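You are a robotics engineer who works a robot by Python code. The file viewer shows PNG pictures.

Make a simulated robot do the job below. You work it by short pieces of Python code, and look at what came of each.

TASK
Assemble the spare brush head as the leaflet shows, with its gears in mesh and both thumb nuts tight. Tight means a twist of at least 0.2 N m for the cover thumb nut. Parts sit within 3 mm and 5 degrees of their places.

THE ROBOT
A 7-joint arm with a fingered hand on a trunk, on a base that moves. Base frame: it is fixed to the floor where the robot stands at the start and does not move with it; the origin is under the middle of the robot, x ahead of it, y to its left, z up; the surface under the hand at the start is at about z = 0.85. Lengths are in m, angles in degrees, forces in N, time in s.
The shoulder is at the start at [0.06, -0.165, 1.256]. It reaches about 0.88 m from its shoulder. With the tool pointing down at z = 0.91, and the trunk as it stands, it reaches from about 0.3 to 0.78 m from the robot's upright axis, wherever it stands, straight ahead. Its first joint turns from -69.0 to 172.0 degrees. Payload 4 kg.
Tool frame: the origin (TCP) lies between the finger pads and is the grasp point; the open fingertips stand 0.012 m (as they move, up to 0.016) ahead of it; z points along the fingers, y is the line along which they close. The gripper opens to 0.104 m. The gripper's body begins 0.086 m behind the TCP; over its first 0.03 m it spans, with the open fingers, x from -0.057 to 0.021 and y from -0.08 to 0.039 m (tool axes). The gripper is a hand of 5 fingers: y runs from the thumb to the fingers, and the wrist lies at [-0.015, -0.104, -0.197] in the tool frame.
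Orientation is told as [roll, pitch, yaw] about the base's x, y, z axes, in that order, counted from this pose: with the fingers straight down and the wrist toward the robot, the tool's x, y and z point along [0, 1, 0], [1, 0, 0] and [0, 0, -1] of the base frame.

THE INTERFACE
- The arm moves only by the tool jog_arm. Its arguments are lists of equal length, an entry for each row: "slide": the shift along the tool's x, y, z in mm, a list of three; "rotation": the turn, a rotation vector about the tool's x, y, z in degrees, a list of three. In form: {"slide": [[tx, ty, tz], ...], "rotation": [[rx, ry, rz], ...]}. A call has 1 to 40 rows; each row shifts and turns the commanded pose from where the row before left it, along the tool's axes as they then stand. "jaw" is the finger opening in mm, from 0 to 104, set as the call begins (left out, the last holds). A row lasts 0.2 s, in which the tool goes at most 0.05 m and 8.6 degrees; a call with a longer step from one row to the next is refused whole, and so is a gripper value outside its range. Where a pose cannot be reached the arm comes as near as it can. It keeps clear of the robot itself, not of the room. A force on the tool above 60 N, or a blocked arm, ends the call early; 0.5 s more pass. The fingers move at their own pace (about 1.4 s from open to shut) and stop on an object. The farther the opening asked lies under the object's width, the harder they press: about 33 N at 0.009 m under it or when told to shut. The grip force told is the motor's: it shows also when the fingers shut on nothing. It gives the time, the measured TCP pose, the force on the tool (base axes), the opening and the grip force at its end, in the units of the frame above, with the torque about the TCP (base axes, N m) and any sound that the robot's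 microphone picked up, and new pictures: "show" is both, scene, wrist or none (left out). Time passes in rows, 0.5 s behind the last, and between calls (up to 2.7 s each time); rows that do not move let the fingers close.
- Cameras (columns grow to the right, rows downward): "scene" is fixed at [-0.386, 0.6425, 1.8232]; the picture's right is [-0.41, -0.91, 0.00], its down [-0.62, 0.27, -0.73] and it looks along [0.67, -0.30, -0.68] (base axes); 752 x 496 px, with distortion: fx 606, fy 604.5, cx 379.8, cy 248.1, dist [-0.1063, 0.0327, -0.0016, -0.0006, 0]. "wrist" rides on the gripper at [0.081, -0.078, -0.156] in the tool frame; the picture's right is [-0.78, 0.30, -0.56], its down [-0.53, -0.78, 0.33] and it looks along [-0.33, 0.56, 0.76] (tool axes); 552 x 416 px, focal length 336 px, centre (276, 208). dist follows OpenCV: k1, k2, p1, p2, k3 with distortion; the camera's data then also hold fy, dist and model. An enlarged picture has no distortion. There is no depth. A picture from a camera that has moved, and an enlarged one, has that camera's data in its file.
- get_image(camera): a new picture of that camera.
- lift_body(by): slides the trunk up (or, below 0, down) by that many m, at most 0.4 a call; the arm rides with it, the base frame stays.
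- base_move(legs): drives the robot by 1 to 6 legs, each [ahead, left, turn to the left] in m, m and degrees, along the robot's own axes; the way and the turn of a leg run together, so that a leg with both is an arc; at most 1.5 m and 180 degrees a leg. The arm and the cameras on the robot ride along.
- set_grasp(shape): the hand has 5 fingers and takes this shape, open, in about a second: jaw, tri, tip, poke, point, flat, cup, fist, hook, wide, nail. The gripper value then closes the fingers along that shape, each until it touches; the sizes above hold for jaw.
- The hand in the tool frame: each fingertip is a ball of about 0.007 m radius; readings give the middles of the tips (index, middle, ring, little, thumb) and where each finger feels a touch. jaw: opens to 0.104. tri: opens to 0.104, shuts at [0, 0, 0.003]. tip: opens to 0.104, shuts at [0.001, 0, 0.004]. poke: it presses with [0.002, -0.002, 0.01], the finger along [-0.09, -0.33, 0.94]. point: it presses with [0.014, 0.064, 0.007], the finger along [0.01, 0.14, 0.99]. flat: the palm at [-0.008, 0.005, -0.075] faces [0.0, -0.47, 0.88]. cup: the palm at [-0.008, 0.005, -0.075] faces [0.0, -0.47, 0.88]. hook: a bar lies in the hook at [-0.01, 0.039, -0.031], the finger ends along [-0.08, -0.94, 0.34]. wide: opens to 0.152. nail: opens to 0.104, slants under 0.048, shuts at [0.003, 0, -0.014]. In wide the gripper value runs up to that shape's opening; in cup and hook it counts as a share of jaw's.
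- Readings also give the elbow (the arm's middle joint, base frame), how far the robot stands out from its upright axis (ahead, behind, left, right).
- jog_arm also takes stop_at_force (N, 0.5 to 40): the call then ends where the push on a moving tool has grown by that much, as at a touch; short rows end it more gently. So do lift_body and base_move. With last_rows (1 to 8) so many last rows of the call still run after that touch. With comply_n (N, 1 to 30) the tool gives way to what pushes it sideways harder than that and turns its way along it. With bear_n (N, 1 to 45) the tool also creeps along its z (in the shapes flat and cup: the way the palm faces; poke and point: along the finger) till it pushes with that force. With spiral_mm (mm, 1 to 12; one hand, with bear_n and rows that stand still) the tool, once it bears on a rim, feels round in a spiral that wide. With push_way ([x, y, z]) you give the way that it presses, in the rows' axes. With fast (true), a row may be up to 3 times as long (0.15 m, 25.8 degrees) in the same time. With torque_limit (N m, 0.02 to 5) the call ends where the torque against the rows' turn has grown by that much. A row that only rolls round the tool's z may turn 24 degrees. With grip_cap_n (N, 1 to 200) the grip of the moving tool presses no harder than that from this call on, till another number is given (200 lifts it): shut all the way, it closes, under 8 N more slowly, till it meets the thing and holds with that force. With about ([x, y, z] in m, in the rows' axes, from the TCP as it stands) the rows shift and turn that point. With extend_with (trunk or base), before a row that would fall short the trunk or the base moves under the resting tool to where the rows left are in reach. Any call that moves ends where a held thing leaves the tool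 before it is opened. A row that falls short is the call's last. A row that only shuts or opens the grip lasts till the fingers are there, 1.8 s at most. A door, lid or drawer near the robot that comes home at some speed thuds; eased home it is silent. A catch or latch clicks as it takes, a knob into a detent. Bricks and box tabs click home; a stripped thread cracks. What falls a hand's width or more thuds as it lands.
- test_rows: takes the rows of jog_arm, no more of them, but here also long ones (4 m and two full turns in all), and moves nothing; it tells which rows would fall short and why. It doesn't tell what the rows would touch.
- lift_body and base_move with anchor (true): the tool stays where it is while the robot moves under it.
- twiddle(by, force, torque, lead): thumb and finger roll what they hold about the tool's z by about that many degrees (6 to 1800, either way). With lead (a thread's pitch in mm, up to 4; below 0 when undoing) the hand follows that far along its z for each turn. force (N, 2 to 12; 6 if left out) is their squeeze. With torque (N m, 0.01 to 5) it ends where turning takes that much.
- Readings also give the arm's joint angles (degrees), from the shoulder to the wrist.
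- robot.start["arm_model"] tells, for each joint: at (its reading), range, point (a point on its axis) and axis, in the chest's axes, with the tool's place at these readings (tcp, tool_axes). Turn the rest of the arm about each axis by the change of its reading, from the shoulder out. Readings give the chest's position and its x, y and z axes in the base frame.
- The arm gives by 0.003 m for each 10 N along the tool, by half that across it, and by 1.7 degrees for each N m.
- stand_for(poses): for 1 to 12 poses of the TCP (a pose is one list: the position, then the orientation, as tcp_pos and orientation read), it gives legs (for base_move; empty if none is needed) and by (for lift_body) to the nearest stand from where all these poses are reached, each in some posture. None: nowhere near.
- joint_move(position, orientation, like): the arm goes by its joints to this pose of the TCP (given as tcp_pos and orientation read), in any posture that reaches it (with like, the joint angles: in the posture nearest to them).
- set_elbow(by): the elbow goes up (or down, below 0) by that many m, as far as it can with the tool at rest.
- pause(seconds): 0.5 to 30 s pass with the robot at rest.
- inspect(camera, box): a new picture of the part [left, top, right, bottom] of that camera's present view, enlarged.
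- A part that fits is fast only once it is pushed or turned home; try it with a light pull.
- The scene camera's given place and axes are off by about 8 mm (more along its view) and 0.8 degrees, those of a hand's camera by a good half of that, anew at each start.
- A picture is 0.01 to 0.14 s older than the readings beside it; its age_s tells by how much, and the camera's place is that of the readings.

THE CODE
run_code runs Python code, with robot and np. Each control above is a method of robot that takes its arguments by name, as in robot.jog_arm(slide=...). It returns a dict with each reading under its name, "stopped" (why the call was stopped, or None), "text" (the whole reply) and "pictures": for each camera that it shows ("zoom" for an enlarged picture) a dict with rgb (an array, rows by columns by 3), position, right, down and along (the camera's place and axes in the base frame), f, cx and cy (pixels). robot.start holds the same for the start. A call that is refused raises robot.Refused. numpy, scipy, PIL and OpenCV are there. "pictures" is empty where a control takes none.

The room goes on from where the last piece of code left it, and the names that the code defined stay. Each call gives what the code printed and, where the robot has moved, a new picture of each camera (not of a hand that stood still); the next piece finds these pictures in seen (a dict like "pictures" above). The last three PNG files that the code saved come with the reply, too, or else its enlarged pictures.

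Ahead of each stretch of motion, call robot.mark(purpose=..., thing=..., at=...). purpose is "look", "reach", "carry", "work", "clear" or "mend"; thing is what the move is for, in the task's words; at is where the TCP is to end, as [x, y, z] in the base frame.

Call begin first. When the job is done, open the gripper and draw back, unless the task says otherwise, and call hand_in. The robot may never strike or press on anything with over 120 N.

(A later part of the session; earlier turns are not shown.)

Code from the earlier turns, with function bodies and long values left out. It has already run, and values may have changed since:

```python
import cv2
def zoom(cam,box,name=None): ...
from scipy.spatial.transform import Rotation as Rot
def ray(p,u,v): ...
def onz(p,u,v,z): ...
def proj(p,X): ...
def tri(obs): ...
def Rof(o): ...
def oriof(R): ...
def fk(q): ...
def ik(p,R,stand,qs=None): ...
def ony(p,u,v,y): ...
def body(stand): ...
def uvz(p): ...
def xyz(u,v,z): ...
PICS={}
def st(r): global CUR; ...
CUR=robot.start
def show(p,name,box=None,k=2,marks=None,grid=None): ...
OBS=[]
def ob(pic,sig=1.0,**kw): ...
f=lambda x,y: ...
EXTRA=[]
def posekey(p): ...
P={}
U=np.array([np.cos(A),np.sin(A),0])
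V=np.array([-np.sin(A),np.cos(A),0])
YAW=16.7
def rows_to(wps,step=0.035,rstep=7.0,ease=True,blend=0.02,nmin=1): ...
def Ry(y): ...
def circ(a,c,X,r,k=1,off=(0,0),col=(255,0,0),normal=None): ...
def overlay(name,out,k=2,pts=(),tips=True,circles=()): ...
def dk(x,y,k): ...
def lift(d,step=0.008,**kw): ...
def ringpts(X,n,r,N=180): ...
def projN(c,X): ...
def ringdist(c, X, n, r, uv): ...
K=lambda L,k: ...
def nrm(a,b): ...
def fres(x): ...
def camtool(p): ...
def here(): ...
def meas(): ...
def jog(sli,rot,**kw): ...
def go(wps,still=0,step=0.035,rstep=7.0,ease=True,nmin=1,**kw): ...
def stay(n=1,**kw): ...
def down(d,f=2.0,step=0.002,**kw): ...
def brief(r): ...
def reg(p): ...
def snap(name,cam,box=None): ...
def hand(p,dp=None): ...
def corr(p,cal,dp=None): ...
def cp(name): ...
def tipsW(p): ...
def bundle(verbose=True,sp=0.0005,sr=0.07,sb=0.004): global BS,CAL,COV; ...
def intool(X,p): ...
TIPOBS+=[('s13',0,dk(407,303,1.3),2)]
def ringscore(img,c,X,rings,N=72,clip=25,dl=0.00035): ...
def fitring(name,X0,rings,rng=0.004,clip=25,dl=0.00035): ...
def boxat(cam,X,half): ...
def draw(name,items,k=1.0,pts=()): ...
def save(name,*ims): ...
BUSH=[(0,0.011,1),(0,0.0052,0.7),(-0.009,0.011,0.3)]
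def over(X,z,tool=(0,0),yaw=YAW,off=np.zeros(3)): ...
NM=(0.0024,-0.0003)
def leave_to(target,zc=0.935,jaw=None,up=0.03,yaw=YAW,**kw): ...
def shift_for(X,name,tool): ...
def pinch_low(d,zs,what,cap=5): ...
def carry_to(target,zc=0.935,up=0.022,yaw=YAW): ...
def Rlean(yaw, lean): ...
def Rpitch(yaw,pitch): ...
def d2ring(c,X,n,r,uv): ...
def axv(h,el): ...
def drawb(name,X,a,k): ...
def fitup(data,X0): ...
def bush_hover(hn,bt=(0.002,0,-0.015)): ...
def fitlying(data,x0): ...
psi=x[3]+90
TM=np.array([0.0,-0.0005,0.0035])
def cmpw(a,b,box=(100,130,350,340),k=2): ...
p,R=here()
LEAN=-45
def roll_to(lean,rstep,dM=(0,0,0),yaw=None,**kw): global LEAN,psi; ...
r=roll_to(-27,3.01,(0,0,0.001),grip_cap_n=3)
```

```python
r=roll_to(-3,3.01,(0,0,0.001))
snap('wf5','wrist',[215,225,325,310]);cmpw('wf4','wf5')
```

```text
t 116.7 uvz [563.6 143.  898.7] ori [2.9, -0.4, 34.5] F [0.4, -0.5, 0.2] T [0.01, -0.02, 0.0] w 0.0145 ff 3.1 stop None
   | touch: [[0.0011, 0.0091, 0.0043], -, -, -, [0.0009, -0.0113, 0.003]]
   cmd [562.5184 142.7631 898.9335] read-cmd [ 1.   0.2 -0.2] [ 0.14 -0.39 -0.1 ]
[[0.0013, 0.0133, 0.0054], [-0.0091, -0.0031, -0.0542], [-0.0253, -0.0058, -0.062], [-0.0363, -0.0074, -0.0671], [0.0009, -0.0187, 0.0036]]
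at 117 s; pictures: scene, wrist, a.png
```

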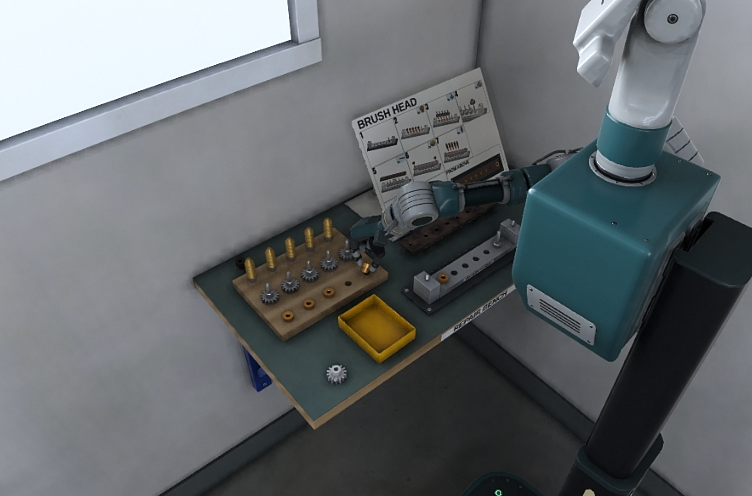

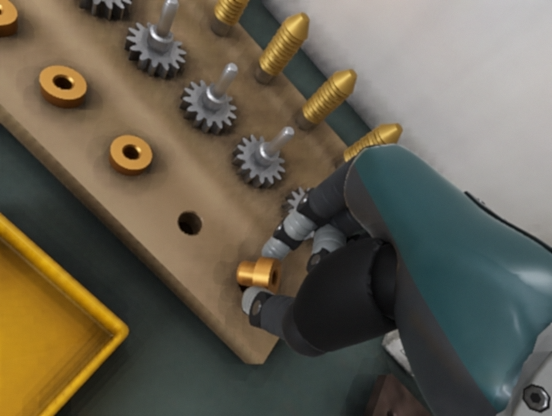

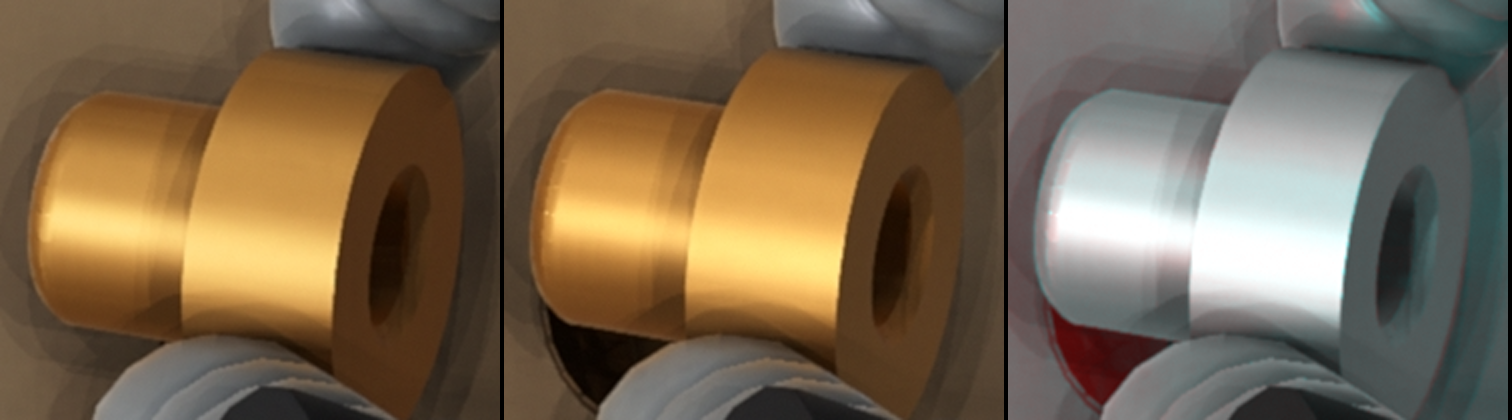

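```python
snap('sf5','scene',boxat('scene',here()[0],20))
show(PICS['wf5'],'a.png',k=1.5);show(PICS['sf5'],'b.png',k=1.3)
```

```text
at 117 s; pictures: a.png, b.png
```

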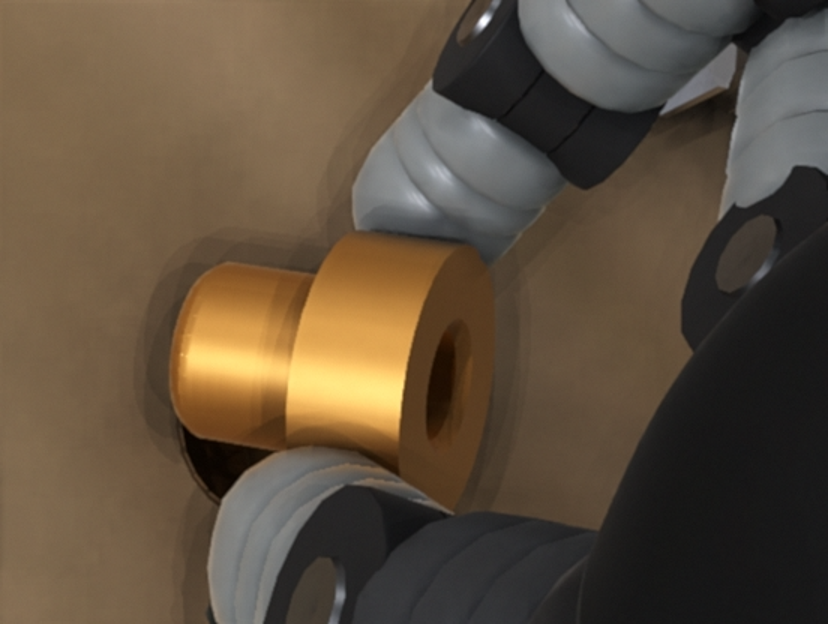

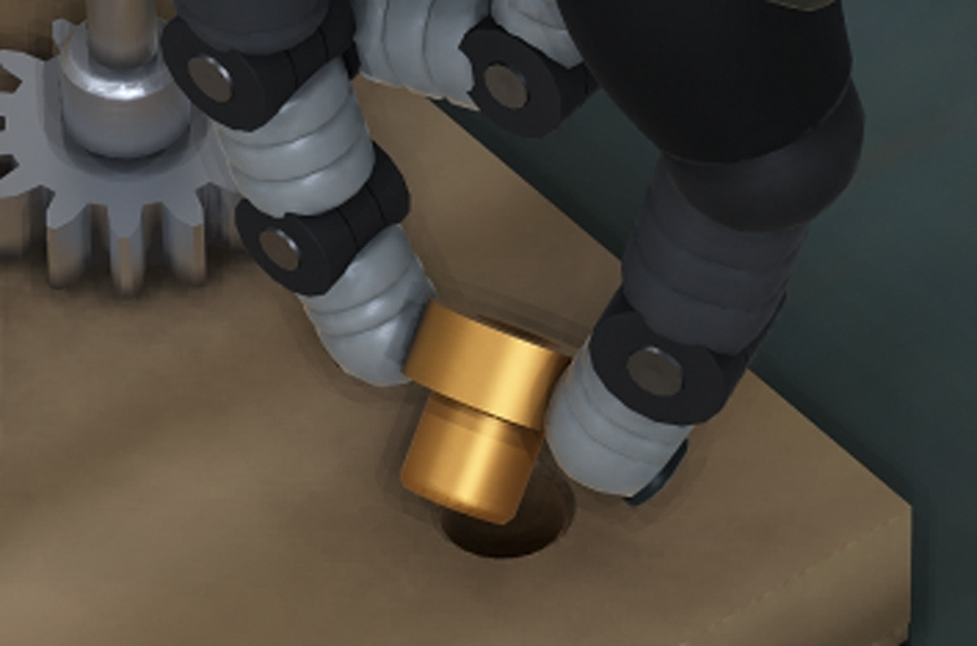

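```python
cw,cs=cp('wf5'),cp('sf5')
data=[(cw,0,K([(465,244),(440,265),(415,330),(401,410),(399,465),(490,275),(494,350),(480,440),(455,508)],1.5)),(cw,1,K([(355,232),(325,258),(297,330),(286,400),(286,445)],1.5)),(cw,2,K([(215,268),(185,305),(171,360),(172,400)],1.5)),
(cs,0,K([(436,301),(470,318),(520,341),(570,359)],1.3)),(cs,1,K([(405,372),(450,398),(500,419),(541,430)],1.3)),(cs,2,K([(408,490),(450,512),(495,525)],1.3))]
x=fitlying(data,np.r_[xyz(563,140,898),-55,45]);a_=axv(*x[3:]);Ftop=x[:3]/1000
save('a.png',drawb('wf5',Ftop,a_,1),drawb('sf5',Ftop,a_,1))
T_,R_=hand(PICS['wf5']);BTt=R_.T@(Ftop-T_);BAt=R_.T@a_;print(BTt*1000,BAt)
def Rupright(yaw):
    Rl=Rlean(yaw,42);a=Rl@BAt;ax=np.cross(a,[0,0,1.]);return Rot.from_rotvec(ax/np.linalg.norm(ax)*np.arcsin(np.linalg.norm(ax))).as_matrix()@Rl
Ru=Rupright(34.6);print(oriof(Ru))
g=P['h2']+[0,0,0.034]-Ru@BTt
w=[(here()[0]+[0,0,0.003],Ru),(xyz(.53,.07,.915),Ru),(xyz(.50,.0,.915),Ru),(g,Ru)]
sli,rot=rows_to(w,0.04,8);print(robot.test_rows(slide=sli,rotation=rot)['text'])
```

```text
top [564.3089 138.4281 895.1094] head,elev [-53.6492  44.6932] rms 0.23469630156516308
[-4.632  -0.8942  2.7605] [-0.6734  0.0285 -0.7387]
[-42.3536  -1.6334  34.605 ]
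every row is in reach
fingertips at the last pose, as now bent (base frame): [[0.431, 0.132, 0.901], [0.397, 0.148, 0.951], [0.398, 0.141, 0.967], [0.4, 0.135, 0.979], [0.404, 0.115, 0.901]]
at 117 s; pictures: scene, wrist, a.png
```

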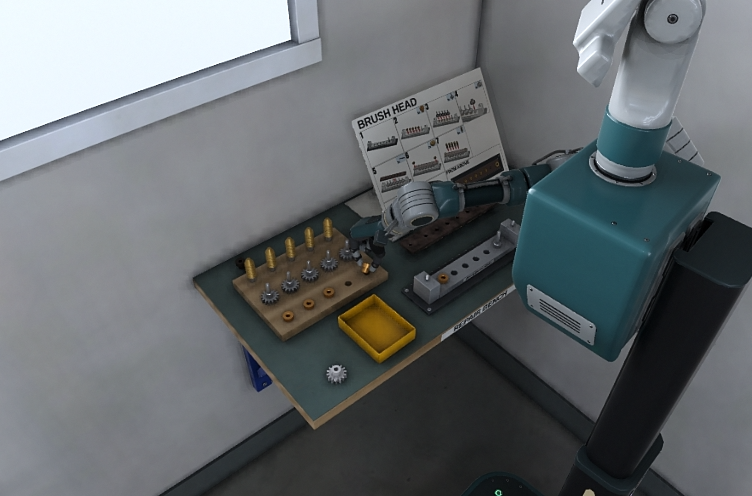

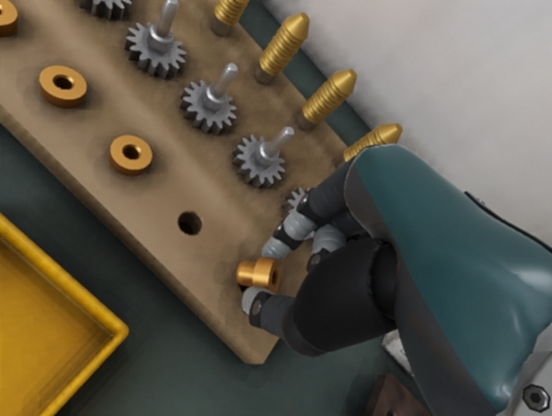

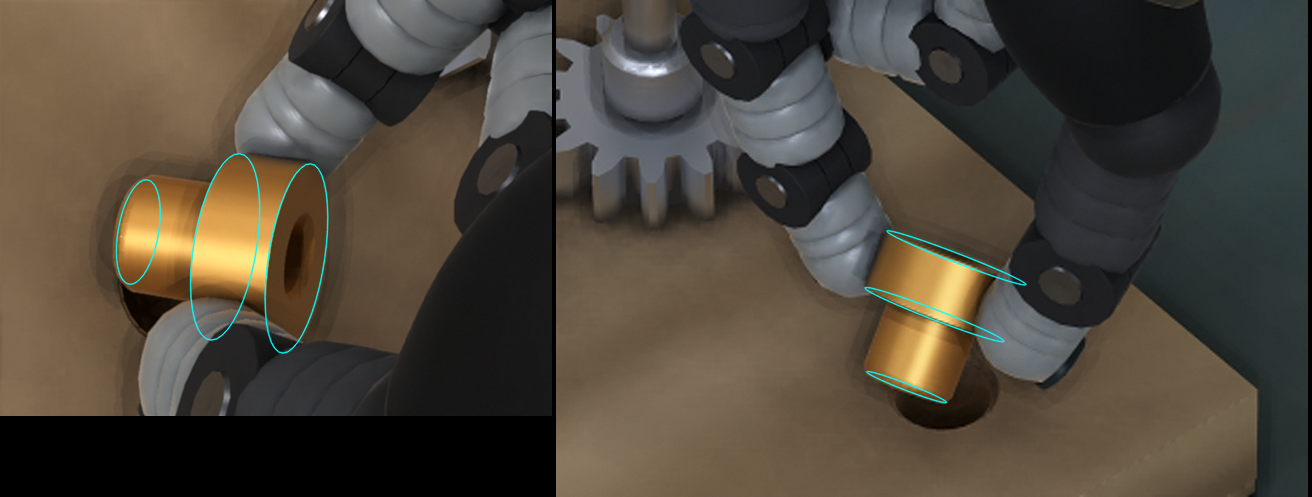

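```python
p,R=here();M0=p+R@TM
g=M0+[0,0,0.004]-Ru@TM
r=go([(g,Ru)],step=0.004,rstep=3.3);print(r['joint angles'])
snap('wf6','wrist',[215,225,325,310]);cmpw('wf5','wf6')
```

```text
t 120.2 uvz [562.  146.3 902.5] ori [-42.3, -1.8, 34.5] F [-0.6, 0.2, -0.9] T [0.02, -0.04, -0.02] w 0.0145 ff 2.7 stop None
   | touch: [[0.0011, 0.0092, 0.004], -, -, -, [0.0007, -0.0108, 0.003]]
   cmd [561.6668 145.1584 902.038 ] read-cmd [0.4 1.1 0.5] [ 0.14 -0.11 -0.1 ]
[46.9, 13.7, -85.9, 88.9, -5.2, -97.8, 49.2]
at 120 s; pictures: scene, wrist, a.png
```

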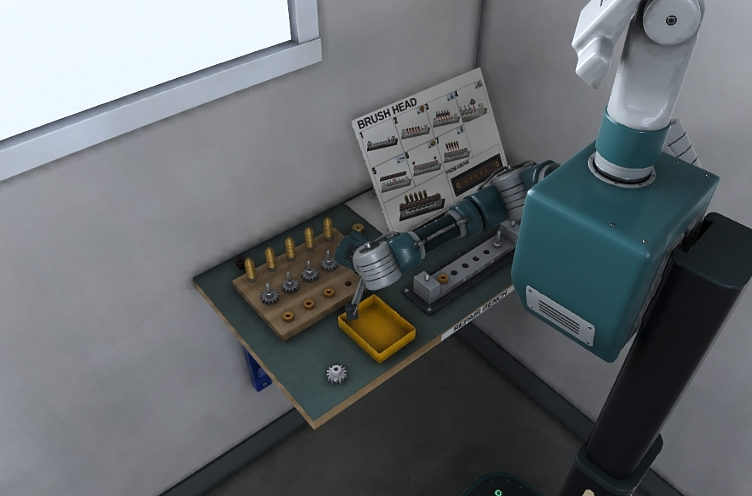

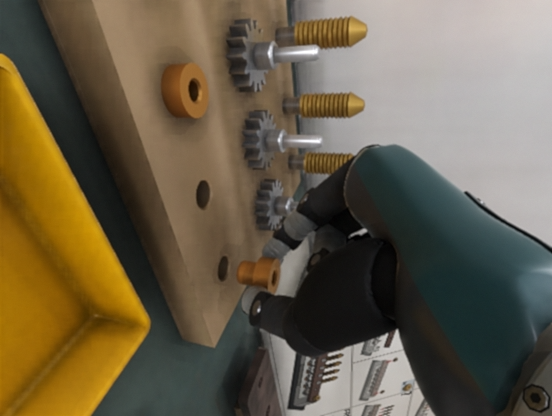

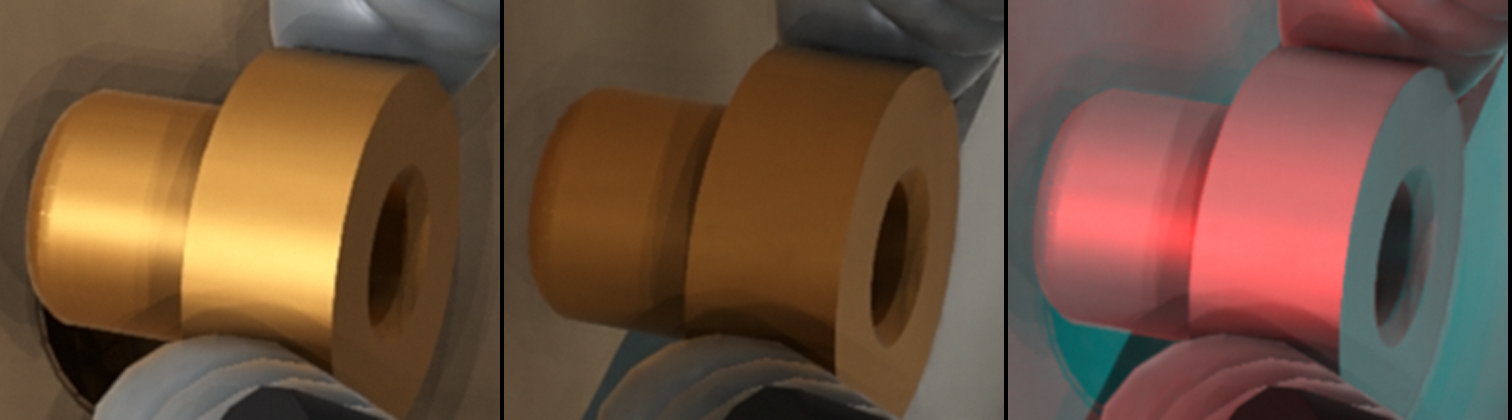

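```python
BTt=BTt-0.0008*np.array([-0.43,0.41,0.82])
g=P['h2']+[0,0,0.030]-Ru@BTt
p,R=here()
robot.mark(purpose='carry',thing='second bushing',at=list(g-[0,0,0.018]))
r=go([(p+xyz(-0.004,-0.012,0.008),Ru),(xyz(.515,.06,.915),Ru),(xyz(.475,.01,.915),Ru),(g+xyz(0.008,0.002,0.007),Ru),(g,Ru)],step=0.008);print(r['joint angles'])
snap('wf7','wrist',[215,225,325,310]);cmpw('wf6','wf7')
snap('wh','wrist',[170,215,320,330]);snap('sh','scene',boxat('scene',P['h2']+[0,0,0.02],30))
T_,R_=hand(PICS['wh']);Xt=T_+R_@BTt;at=R_@BAt
im=drawb('wh',Xt,at,1.5)
for n_ in ('h2','h3','h4'):circ(im,cp('wh'),P[n_],0.0076,1.5,normal=[0,0,1])
save('b.png',im);save('c.png',drawb('sh',Xt,at,1))
print(uvz(Xt-0.0205*at)*1000,uvz(P['h2'])*1000)
```

```text
t 126.0 uvz [436.3  -0.4 900.6] ori [-42.2, -1.8, 34.5] F [-0.5, 0.9, -0.4] T [0.01, 0.01, -0.01] w 0.0145 ff 2.7 stop None
   | touch: [[0.0006, 0.0087, 0.0036], -, -, -, [0.0011, -0.0111, 0.0024]]
   cmd [436.7369  -0.4758 901.3569] read-cmd [-0.4  0.1 -0.8] [ 0.22 -0.05 -0.1 ]
[37.3, 40.0, -92.6, 120.6, -14.4, -104.4, 56.7]
[437.0737  -4.1911 880.9758] [436.9483  -5.2277 872.6552]
at 126 s; pictures: scene, wrist, a.png, b.png, c.png
```

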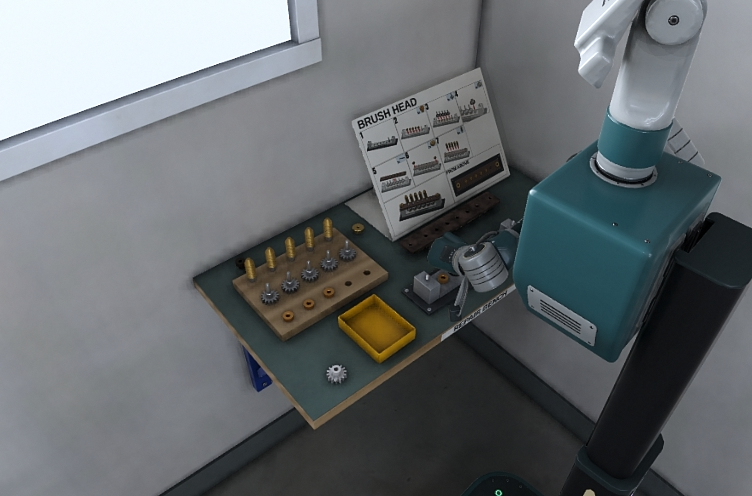

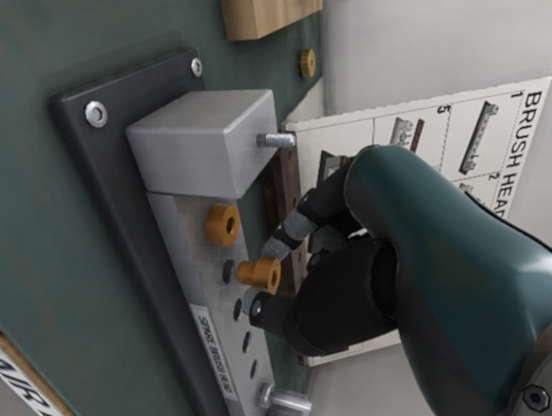

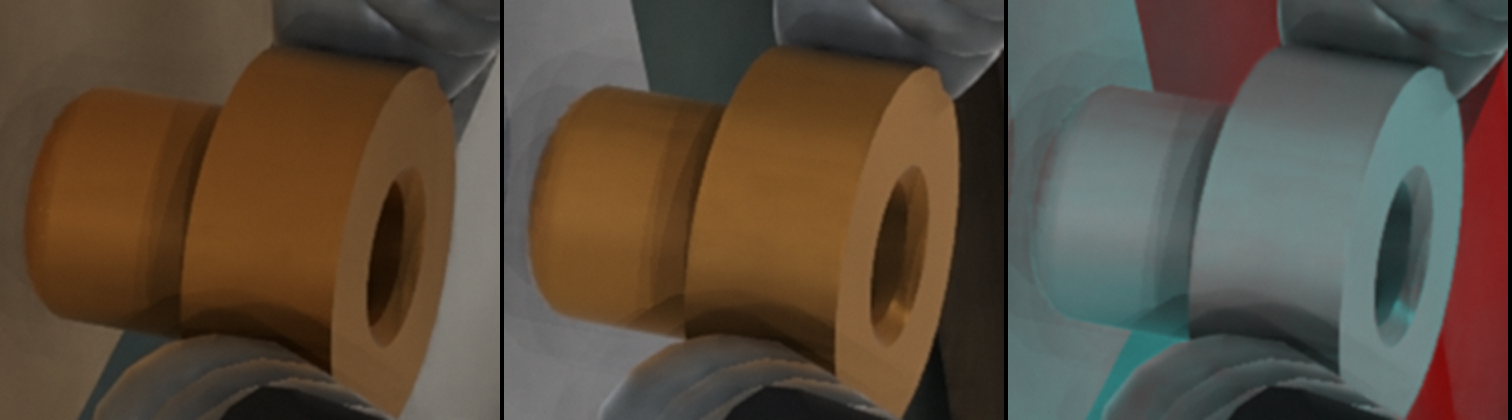

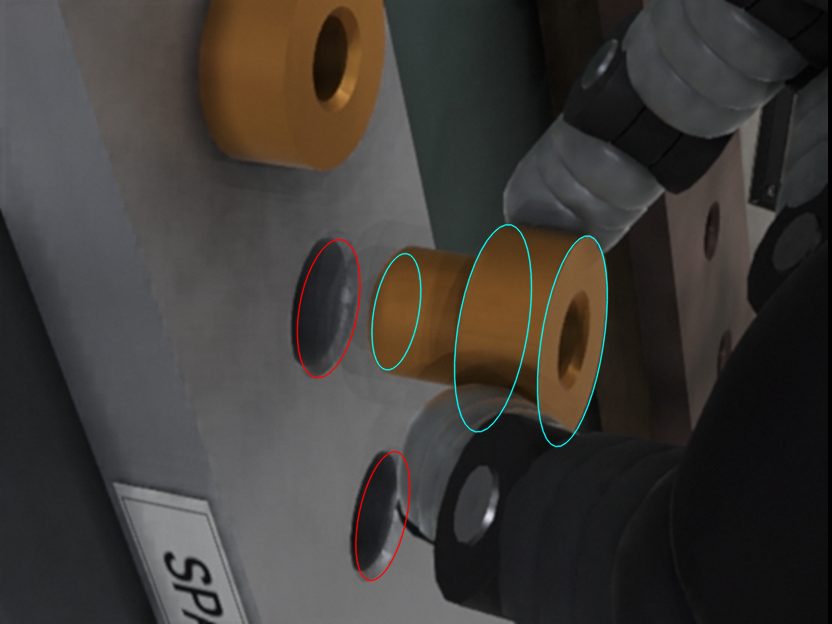

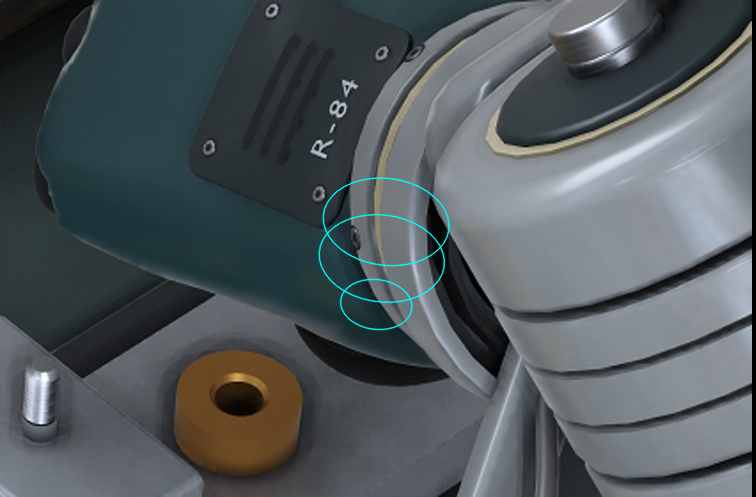

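```python
snap('wl1','wrist',[70,45,230,165]);snap('wl2','wrist',[190,290,330,400])
show(PICS['wl1'],'a.png',k=1.5,marks=[proj(cp('wl1'),P[n_]) for n_ in ('scLF','scLB')]);show(PICS['wl2'],'b.png',k=1.5,marks=[proj(cp('wl2'),P[n_]) for n_ in ('h3','h4','h5')])
```

```text
at 126 s; pictures: a.png, b.png
```

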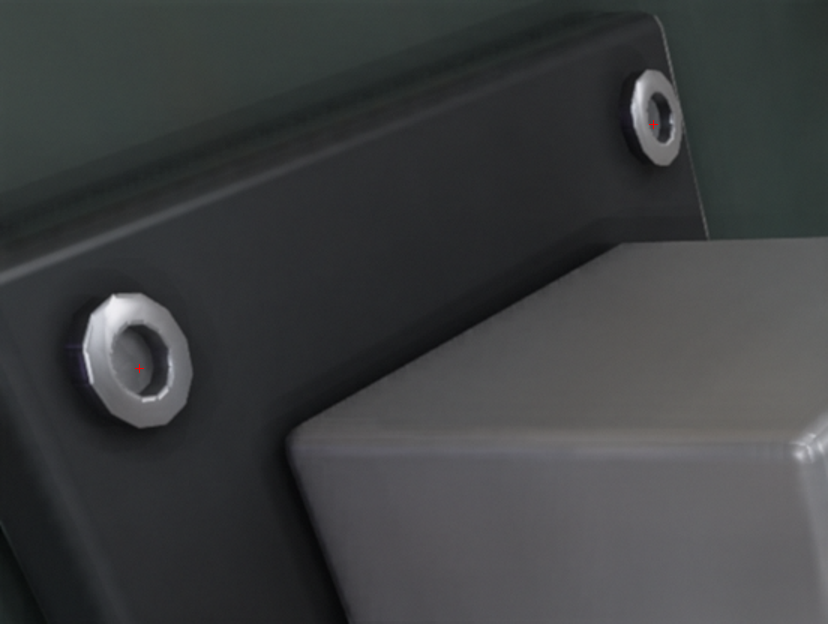

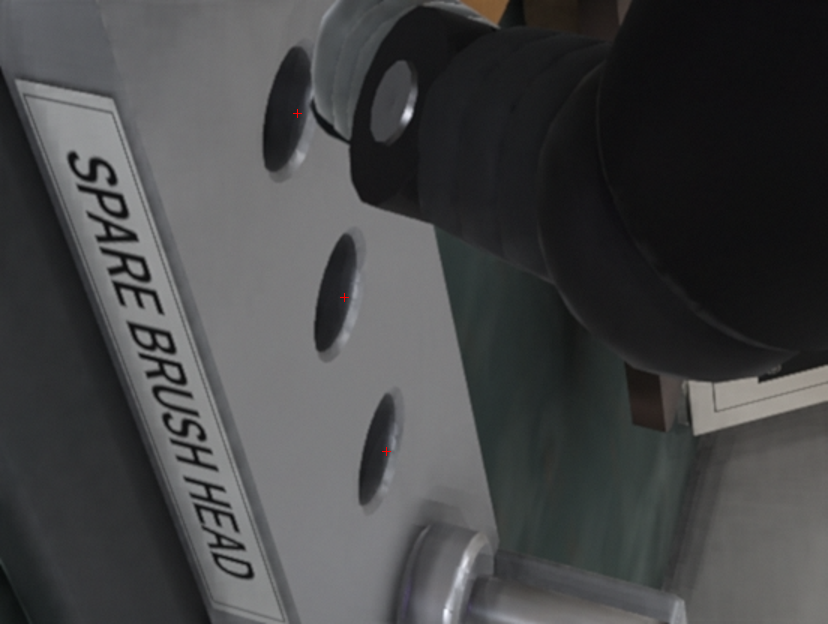

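```python
OBS[:]=[o for o in OBS if o[1]!='sL']
TIPOBS[:]=[o for o in TIPOBS if o[0]!='s13']
ob('s14',1.5,sL=dk(281.5,347,1.3))
ob('wl1',1,scLF=dk(138.5,360,1.5),scLB=dk(657,117,1.5))
ob('wl2',1,h3=dk(291,110,1.5),h4=dk(340,294,1.5),h5=dk(381.5,450,1.5))
ob('wh',1,h2=dk(324,305,1.5));PICS['wlean']=PICS['wh'];OBS[-1]=('wlean',)+OBS[-1][1:]
EXTRA.append(lambda D:[uvz(D['h%d'%i]-(D['h1']*(5-i)+D['h5']*(i-1))/4)[j]/0.0001 for i in (2,3,4) for j in (0,1)])
bundle()
T_,R_=hand(PICS['wh']);Xt=T_+R_@BTt;at=R_@BAt
print('end',uvz(Xt-0.0205*at)*1000,'hole',uvz(P['h2'])*1000,'axis',uvz(at))
im=drawb('wh',Xt,at,1.5)
for n_ in ('h2','h3','h4'):circ(im,cp('wh'),P[n_],0.0076,1.5,normal=[0,0,1])
circ(im,cp('wh'),P['h1']+[0,0,0.009],0.011,1.5,normal=[0,0,1])
save('b.png',im)
```

```text
wrist [-0.52    1.4354 -1.8137] [-0.2109 -0.0064  0.3241] +- [0.5689 0.5869 0.7207] [0.1064 0.0899 0.1479]
scene [-0.4023 -1.72    4.2566] [0.2408 0.139  0.8278] base [-0.1564 -0.4581] 0.07659858564555846
rms 0.5147730943720679 [('w3', 'br4', array([ 2. , -0.5]))]
tips [-0.4 -0.6  0.6  0.4  0.3 -0.5  0.7  0.2  0.1 -0.4 -0.6 -0.6  0.6 -0.7  0.3 -1.  -0.5 -0.2  0.1 -1.   1.5  0.5  1.3  0.4 -0.2 -1.3 -0.4 -1.1 -0.7  0.3 -0.5
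  1. ]
b1 [563.4 350.6 879.6] [0.9 0.7 0.6]; b2 [563.  298.5 879.6] [0.9 0.6 0.6]; b3 [563.3 246.5 879.6] [0.7 0.5 0.6]; b4 [563.6 194.5 879.6] [0.6 0.4 0.6]; b5 [563.2 142.4 879.6] [0.6 0.4 0.6]; blk [778.6 341.  869. ] [1.2 0.8 1.1]; br1 [705.7 350.4 936.7] [1.1 0.7 0.7]; br2 [705.8 298.3 936.7] [0.9 0.6 0.7]; br3 [704.9 246.3 936.7] [0.8 0.6 0.7]; br4 [705.  194.8 936.7] [0.8 0.5 0.7]; br5 [705.2 143.  936.7] [0.8 0.5 0.7]; bt13 [434.4  31.6 908. ] [1.6 1.  2.1]; c1 [567.9 -41.1 873.4] [0.8 0.5 0.7]; c2 [568.4 -76.2 873.4] [1.  0.7 0.7]; c3 [ 568.  -110.8  873.4] [0.9 0.7 0.7]; c4 [ 568.  -146.2  873.4] [1.  0.7 0.7]; c5 [ 568.2 -181.   873.4] [1.  0.8 0.7]; c6 [ 568.1 -215.9  873.4] [1.1 0.8 0.7]; cL [568.    9.  873.4] [0.7 0.4 0.7]; cR [ 567.7 -265.2  873.4] [1.2 0.9 0.7]; g1 [633.7 350.6 917.7] [1.  0.7 0.6]; g2 [633.5 298.4 917.7] [0.8 0.6 0.6]; g3 [633.1 246.5 917.8] [0.7 0.5 0.6]; g4 [633.3 194.5 917.7] [0.7 0.4 0.6]; g5 [632.7 142.5 917.7] [0.7 0.4 0.6]; h1 [437.6  29.5 871.5] [0.7 0.4 0.6]; h2 [437.6  -5.5 871.7] [0.7 0.4 0.6]; h3 [437.7 -40.5 871.6] [0.7 0.5 0.6]; h4 [437.7 -75.5 871.6] [0.8 0.5 0.6]; h5 [ 437.7 -110.5  871.6] [0.9 0.6 0.6]; nutL [703.3  56.7 863.7] [0.9 0.6 0.8]; nutR [ 435.  -304.8  863.7] [1.3 0.9 0.8]; pin [ 437.9 -145.6  913.8] [0.9 0.7 0.7]; sL [437.6  79.1 920.3] [0.7 0.6 0.7]; sR [ 437.6 -194.2  920.2] [1.  0.7 0.7]; scLB [474.  102.8 859.3] [0.7 0.4 0.6]; scLF [402.1 102.9 859.3] [0.7 0.5 0.6]; scRB [ 473.8 -219.3  859.3] [1.1 0.8 0.6]; scRF [ 401.9 -218.9  859.3] [1.1 0.8 0.6]; 
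[ 0.408   0.1534  0.8929  0.2     0.1    16.6   ] [-0.5  -0.67  0.01] [-0.    0.   -0.01]
[  0.418    0.125    0.9006 -42.2     -1.8     34.5   ] [ 0.05 -0.27 -0.16] [-0.02  0.01  0.01]
[ 0.4982  0.2967  0.9294  0.     -0.2    16.8   ] [ 0.4   0.27 -0.06] [ 0.03 -0.03 -0.09]
[ 0.4991  0.2976  0.883   0.2     0.1    16.9   ] [-0.03 -0.34  0.32] [-0.   -0.01  0.02]
[ 0.4997  0.2968  0.9361  0.1     0.2    16.7   ] [0.43 0.61 0.34] [ 0.02 -0.01  0.  ]
[ 0.535  -0.1127  1.0936  0.      0.1    -0.1   ] [0.16 0.41 0.19] [ 0.01 -0.03  0.1 ]
[ 0.5353  0.2164  1.1747  0.1     0.1    21.9   ] [-0.34  0.41 -0.46] [-0.    0.04  0.05]
[ 0.536  -0.1139  1.1728  0.      0.2    -0.1   ] [-0.18  0.1  -0.3 ] [-0.02  0.04  0.06]
end [437.035   -4.4713 880.8176] hole [437.6308  -5.5342 871.6538] axis [-0.002  -0.0032  1.    ]
at 126 s; pictures: b.png
```

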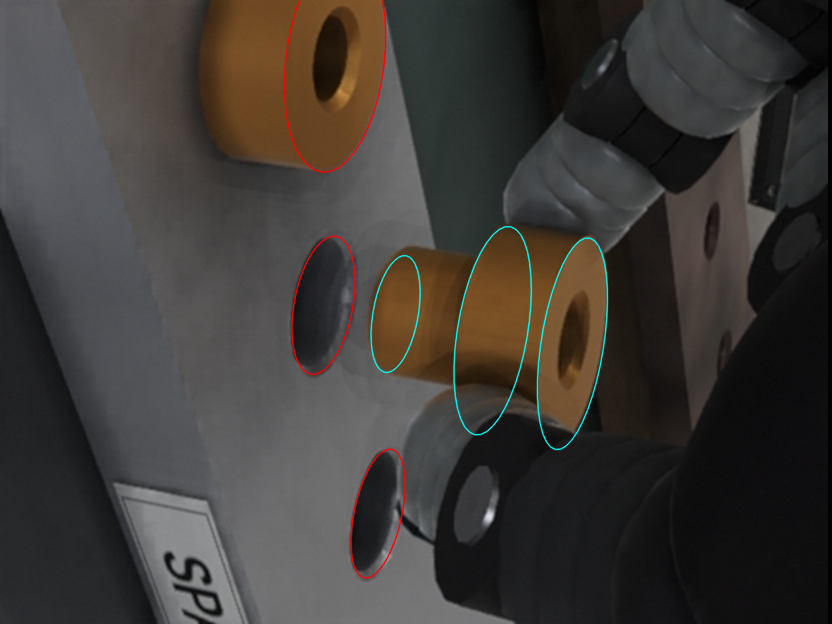

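```python
p,R=here();q=p+0.0005*U-0.0011*V
r=go([(q-[0,0,0.005],R),(q-[0,0,0.020],R)],step=0.0022,ease=False,stop_at_force=2.5)
snap('wh2','wrist',[170,215,320,330])
T_,R_=hand(PICS['wh2']);Xt=T_+R_@BTt;print(uvz(Xt-0.0205*at)*1000)
show(PICS['wh2'],'a.png',k=1.5)
```

```text
t 128.6 uvz [436.6  -1.3 884.4] ori [-42.2, -1.8, 34.5] F [0.0, 0.5, -0.7] T [0.02, 0.02, 0.01] w 0.0145 ff 3.1 stop stopped in row 10: the force on the tool changed by as much as was asked; the commanded pose now lies on the row's line, as far along as the tool got
   | touch: [[0.0014, 0.0091, 0.0033], -, -, -, [0.0011, -0.0124, 0.0041]]
   cmd [437.2369  -1.5758 884.3785] read-cmd [-0.6  0.2  0. ] [ 0.22 -0.05 -0.1 ]
[436.8211  -5.8019 864.6637]
at 129 s; pictures: scene, wrist, a.png
```

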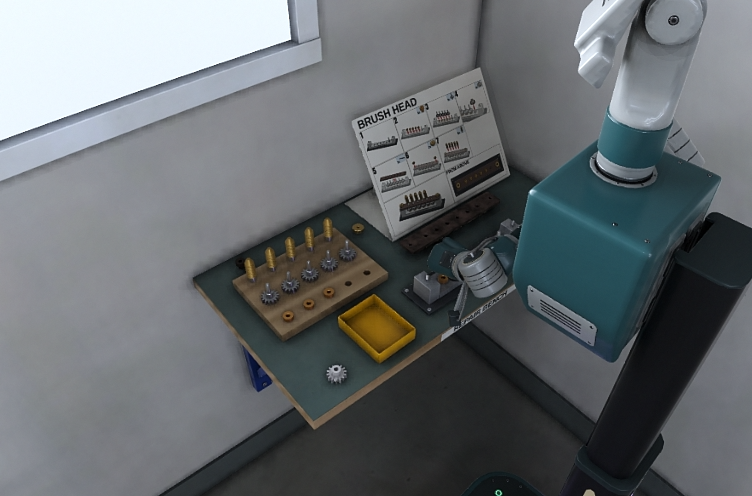

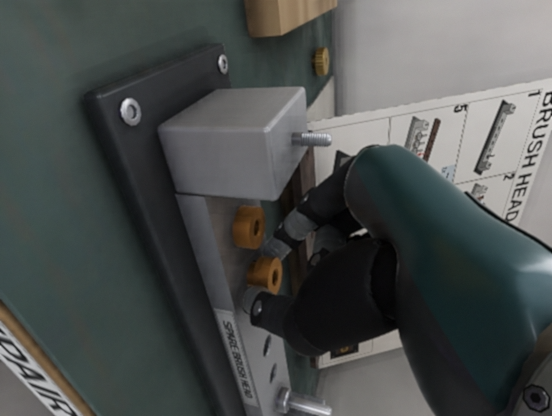

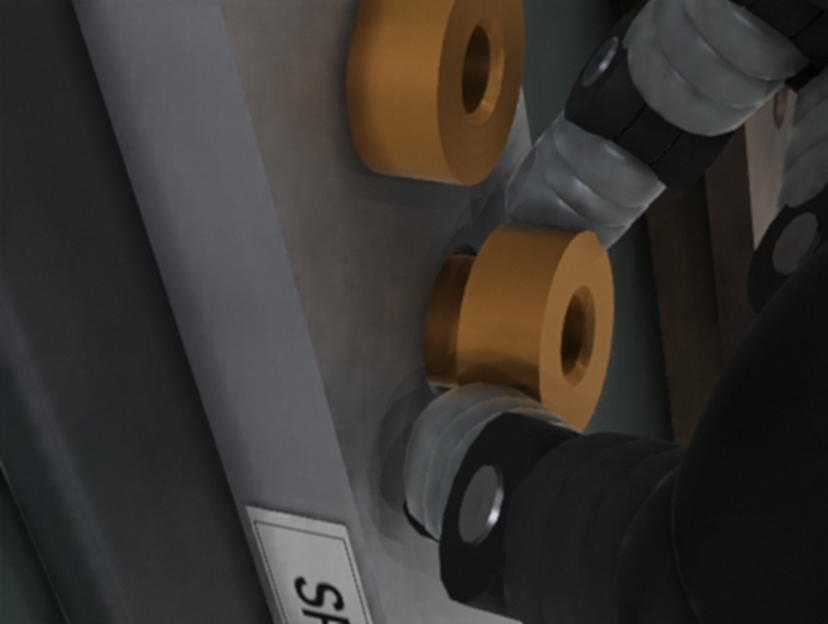

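```python
p,R=here()
robot.mark(purpose='clear',thing='second bushing',at=list(p+[0,0,0.04]))
stay(1,jaw=30)
g=over(P['b3'],0.937,NM)
robot.mark(purpose='reach',thing='third bushing',at=[g[0],g[1],0.866])
r=go([(p+[0,0,0.025],R),(p+xyz(0.02,0.01,0.058),Rlean(30,30)),(xyz(.52,.13,.945),Rlean(22,12)),(g,Ry(YAW))],step=0.03)
r=st(robot.set_grasp(shape='nail'))
r=go([(g-[0,0,0.008],Ry(YAW)),(g-[0,0,0.04],Ry(YAW))],step=0.007,jaw=33);print(r['fingertips'])
snap('wb','wrist',boxat('wrist',P['b3'],55))
X,s=fitring('wb',P['b3'],BUSH);print('bush',uvz(X)*1000,s,'in tool',intool(X,PICS['wb'])*1000)
snap('sh','scene',boxat('scene',P['h2'],45))
save('a.png',draw('wb',[(X,BUSH)]),draw('sh',[(P['h1']+[0,0,0.009],BUSH),(P['h2']+[0,0,0.009],BUSH)]))
```

```text
t 130.1 uvz [436.6  -1.3 884.5] ori [-42.2, -1.8, 34.5] F [1.0, 0.1, 0.4] T [0.04, 0.01, 0.01] w 0.0312 ff 0.1 stop None
   | mean force: [0.12, -0.04, -0.05]
   cmd [437.2369  -1.5758 884.3785] read-cmd [-0.6  0.2  0.1] [ 0.22 -0.05 -0.1 ]
t 133.1 uvz [564.1 245.3 938.5] ori [-0.1, -0.3, 16.6] F [0.4, -0.1, -0.1] T [0.04, 0.02, 0.04] w 0.0307 ff 0.1 stop None
   cmd [563.6334 244.0582 937.    ] read-cmd [0.5 1.3 1.5] [-0.01 -0.32 -0.1 ]
t 136.3 uvz [562.1 244.5 897.8] ori [-0.1, -0.4, 16.7] F [0.7, -0.3, 0.0] T [-0.03, 0.02, 0.01] w 0.0321 ff 0.0 stop None
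   cmd [563.6334 244.0582 897.    ] read-cmd [-1.6  0.4  0.8] [ 0.02 -0.41 -0.  ]
[[0.0018, 0.0227, -0.0137], [-0.0087, -0.0041, -0.0483], [-0.0254, -0.0067, -0.0557], [-0.0368, -0.0077, -0.0619], [0.0018, -0.0243, -0.0154]]
bush [562.7785 246.3312 879.6443] 39.59847640991211 in tool [ 1.8967  0.2035 17.595 ]
at 136 s; pictures: scene, wrist, a.png
```

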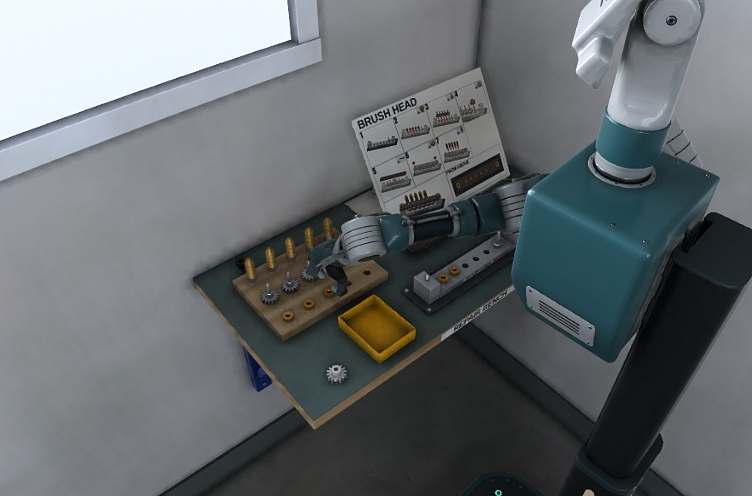

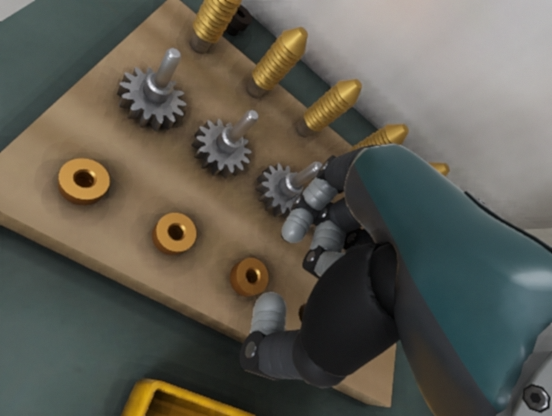

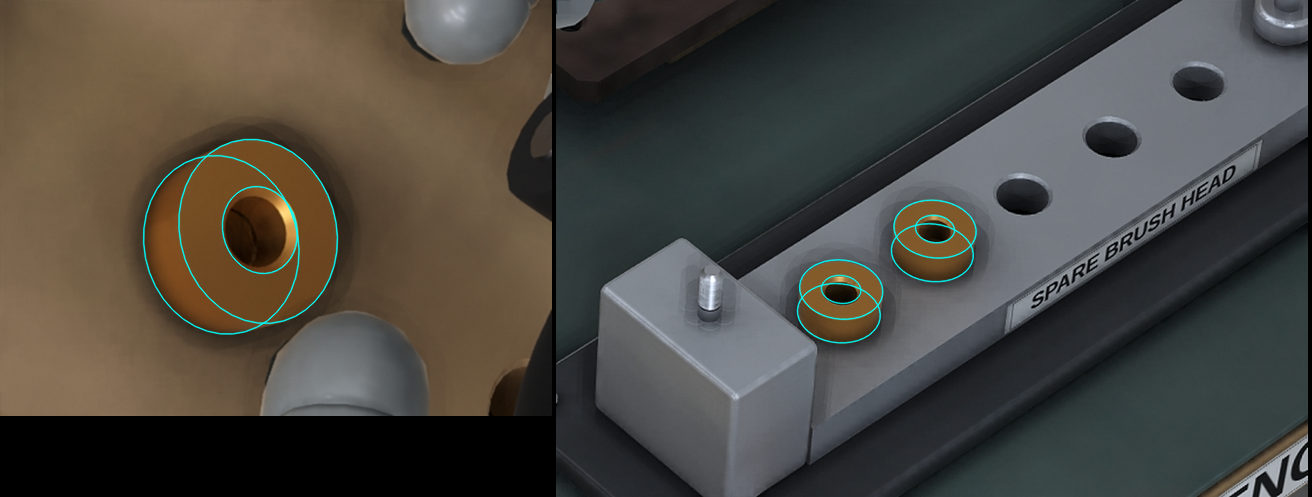

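```python
print(CUR['elbow'],CUR['joint angles'])
NM=(0.0028,-0.0003)
r=pinch_low(shift_for(X,'wb',NM),0.8655,'third bushing',cap=3)
WB=[235,220,335,320]
snap('k0','wrist',WB)
p,R=here()
robot.mark(purpose='carry',thing='third bushing',at=list(over(P['h3'],0.866)))
r=go([(p+[0,0,0.011],R)],step=0.004,ease=False);print(r['fingertips'])
snap('k1','wrist',WB);cmpw('k0','k1',(130,60,380,300))
```

```text
[0.3445, 0.0319, 1.089] [41.6, 11.1, -69.6, 87.7, 6.8, -81.9, 72.5]
t 137.4 uvz [563.1 243.5 872.5] ori [-0.1, -0.4, 16.7] F [0.0, 0.5, 0.0] T [0.01, 0.02, 0.01] w 0.0321 ff 0.0 stop None
   cmd [564.2485 243.1373 870.5   ] read-cmd [-1.1  0.4  2. ] [ 0.02 -0.41 -0.  ]
t 138.9 uvz [564.1 243.9 865.4] ori [-0.1, -0.4, 16.7] F [0.0, 0.6, 0.5] T [-0.03, 0.02, 0.01] w 0.0322 ff 0.1 stop stopped in row 5: the force on the tool changed by as much as was asked; the commanded pose now lies on the row's line, as far along as the tool got
   cmd [564.2485 243.1373 865.4   ] read-cmd [-0.2  0.8 -0. ] [ 0.02 -0.41 -0.  ]
t 140.5 uvz [562.7 244.  865.7] ori [0.0, -0.3, 16.6] F [1.0, -0.1, 3.0] T [0.03, 0.0, 0.01] w 0.0159 ff 2.7 stop None
   | mean force: [1.4, 0.07, 3.07]
   | touch: [[0.0036, 0.0094, -0.01], -, -, -, [0.0029, -0.0115, -0.0148]]
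   cmd [564.2485 243.1373 865.7   ] read-cmd [-1.5  0.8  0. ] [ 0.09 -0.29 -0.1 ]
[0.0034, 0.0143, -0.0145] [0.003, -0.0175, -0.0148]
t 141.4 uvz [564.5 245.9 873.7] ori [0.0, -0.3, 16.8] F [0.0, -0.1, -1.0] T [-0.02, -0.02, 0.02] w 0.0154 ff 2.6 stop None
   | touch: [[0.0022, 0.009, -0.013], -, -, -, [0.0034, -0.0105, -0.0151]]
   cmd [564.2485 243.1373 876.7   ] read-cmd [ 0.2  2.7 -3. ] [ 0.09 -0.29  0.1 ]
[[0.0029, 0.0142, -0.0129], [-0.0086, -0.0043, -0.0526], [-0.0252, -0.0054, -0.0598], [-0.0367, -0.007, -0.0667], [0.003, -0.0175, -0.0148]]
at 141 s; pictures: scene, wrist, a.png
```

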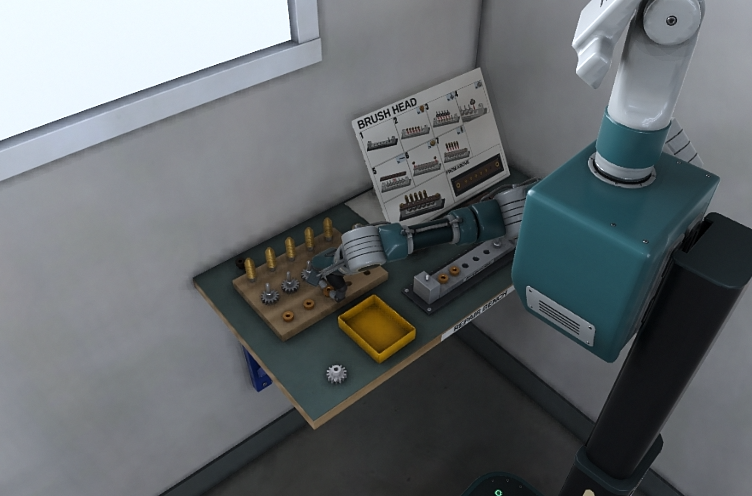

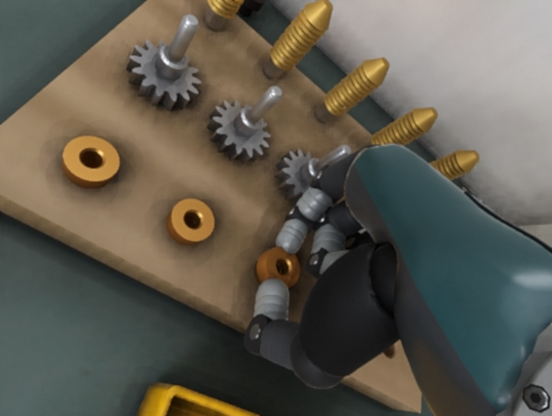

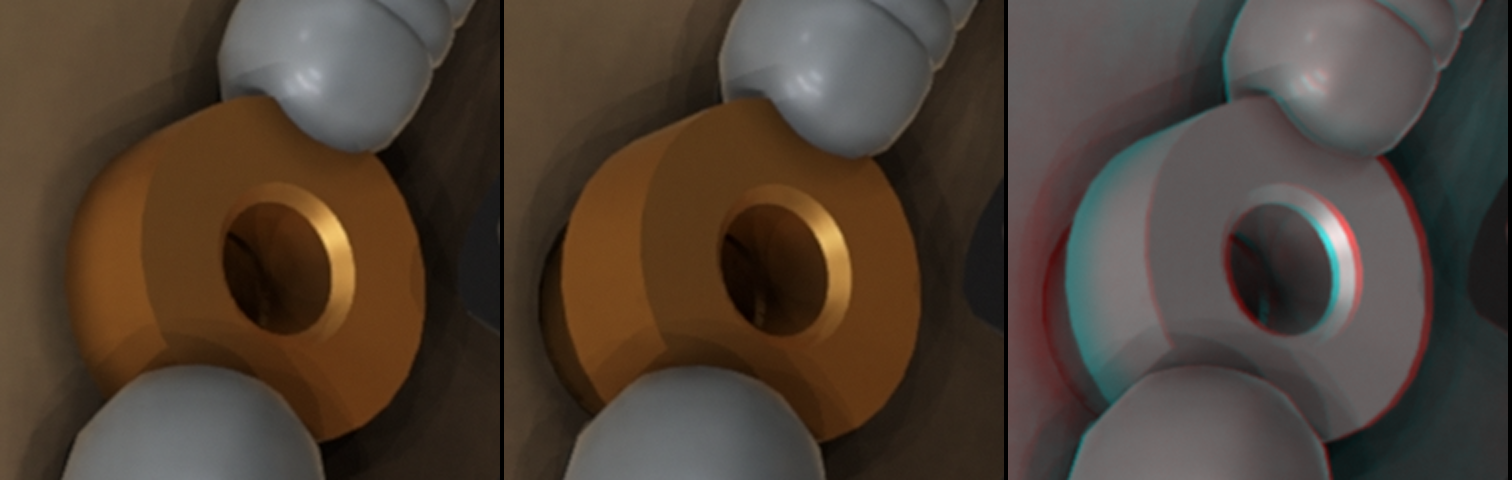

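```python
p,R=here()
r=go([(p+[0,0,0.014],R)],step=0.005,ease=False);print(r['fingertips'])
snap('k2','wrist',WB);cmpw('k1','k2',(130,60,380,300))
```

```text
t 142.4 uvz [563.5 245.3 888.5] ori [0.0, -0.3, 16.8] F [-1.1, -0.3, -1.0] T [0.01, 0.0, 0.0] w 0.0154 ff 2.6 stop None
   | touch: [[0.0014, 0.0099, -0.0131], -, -, -, [0.0031, -0.0113, -0.0149]]
   cmd [564.2485 243.1373 890.7   ] read-cmd [-0.8  2.2 -2.2] [ 0.09 -0.29  0.1 ]
[[0.0029, 0.0142, -0.0129], [-0.0086, -0.0043, -0.0526], [-0.0252, -0.0054, -0.0598], [-0.0367, -0.007, -0.0667], [0.003, -0.0175, -0.0148]]
at 142 s; pictures: scene, wrist, a.png
```

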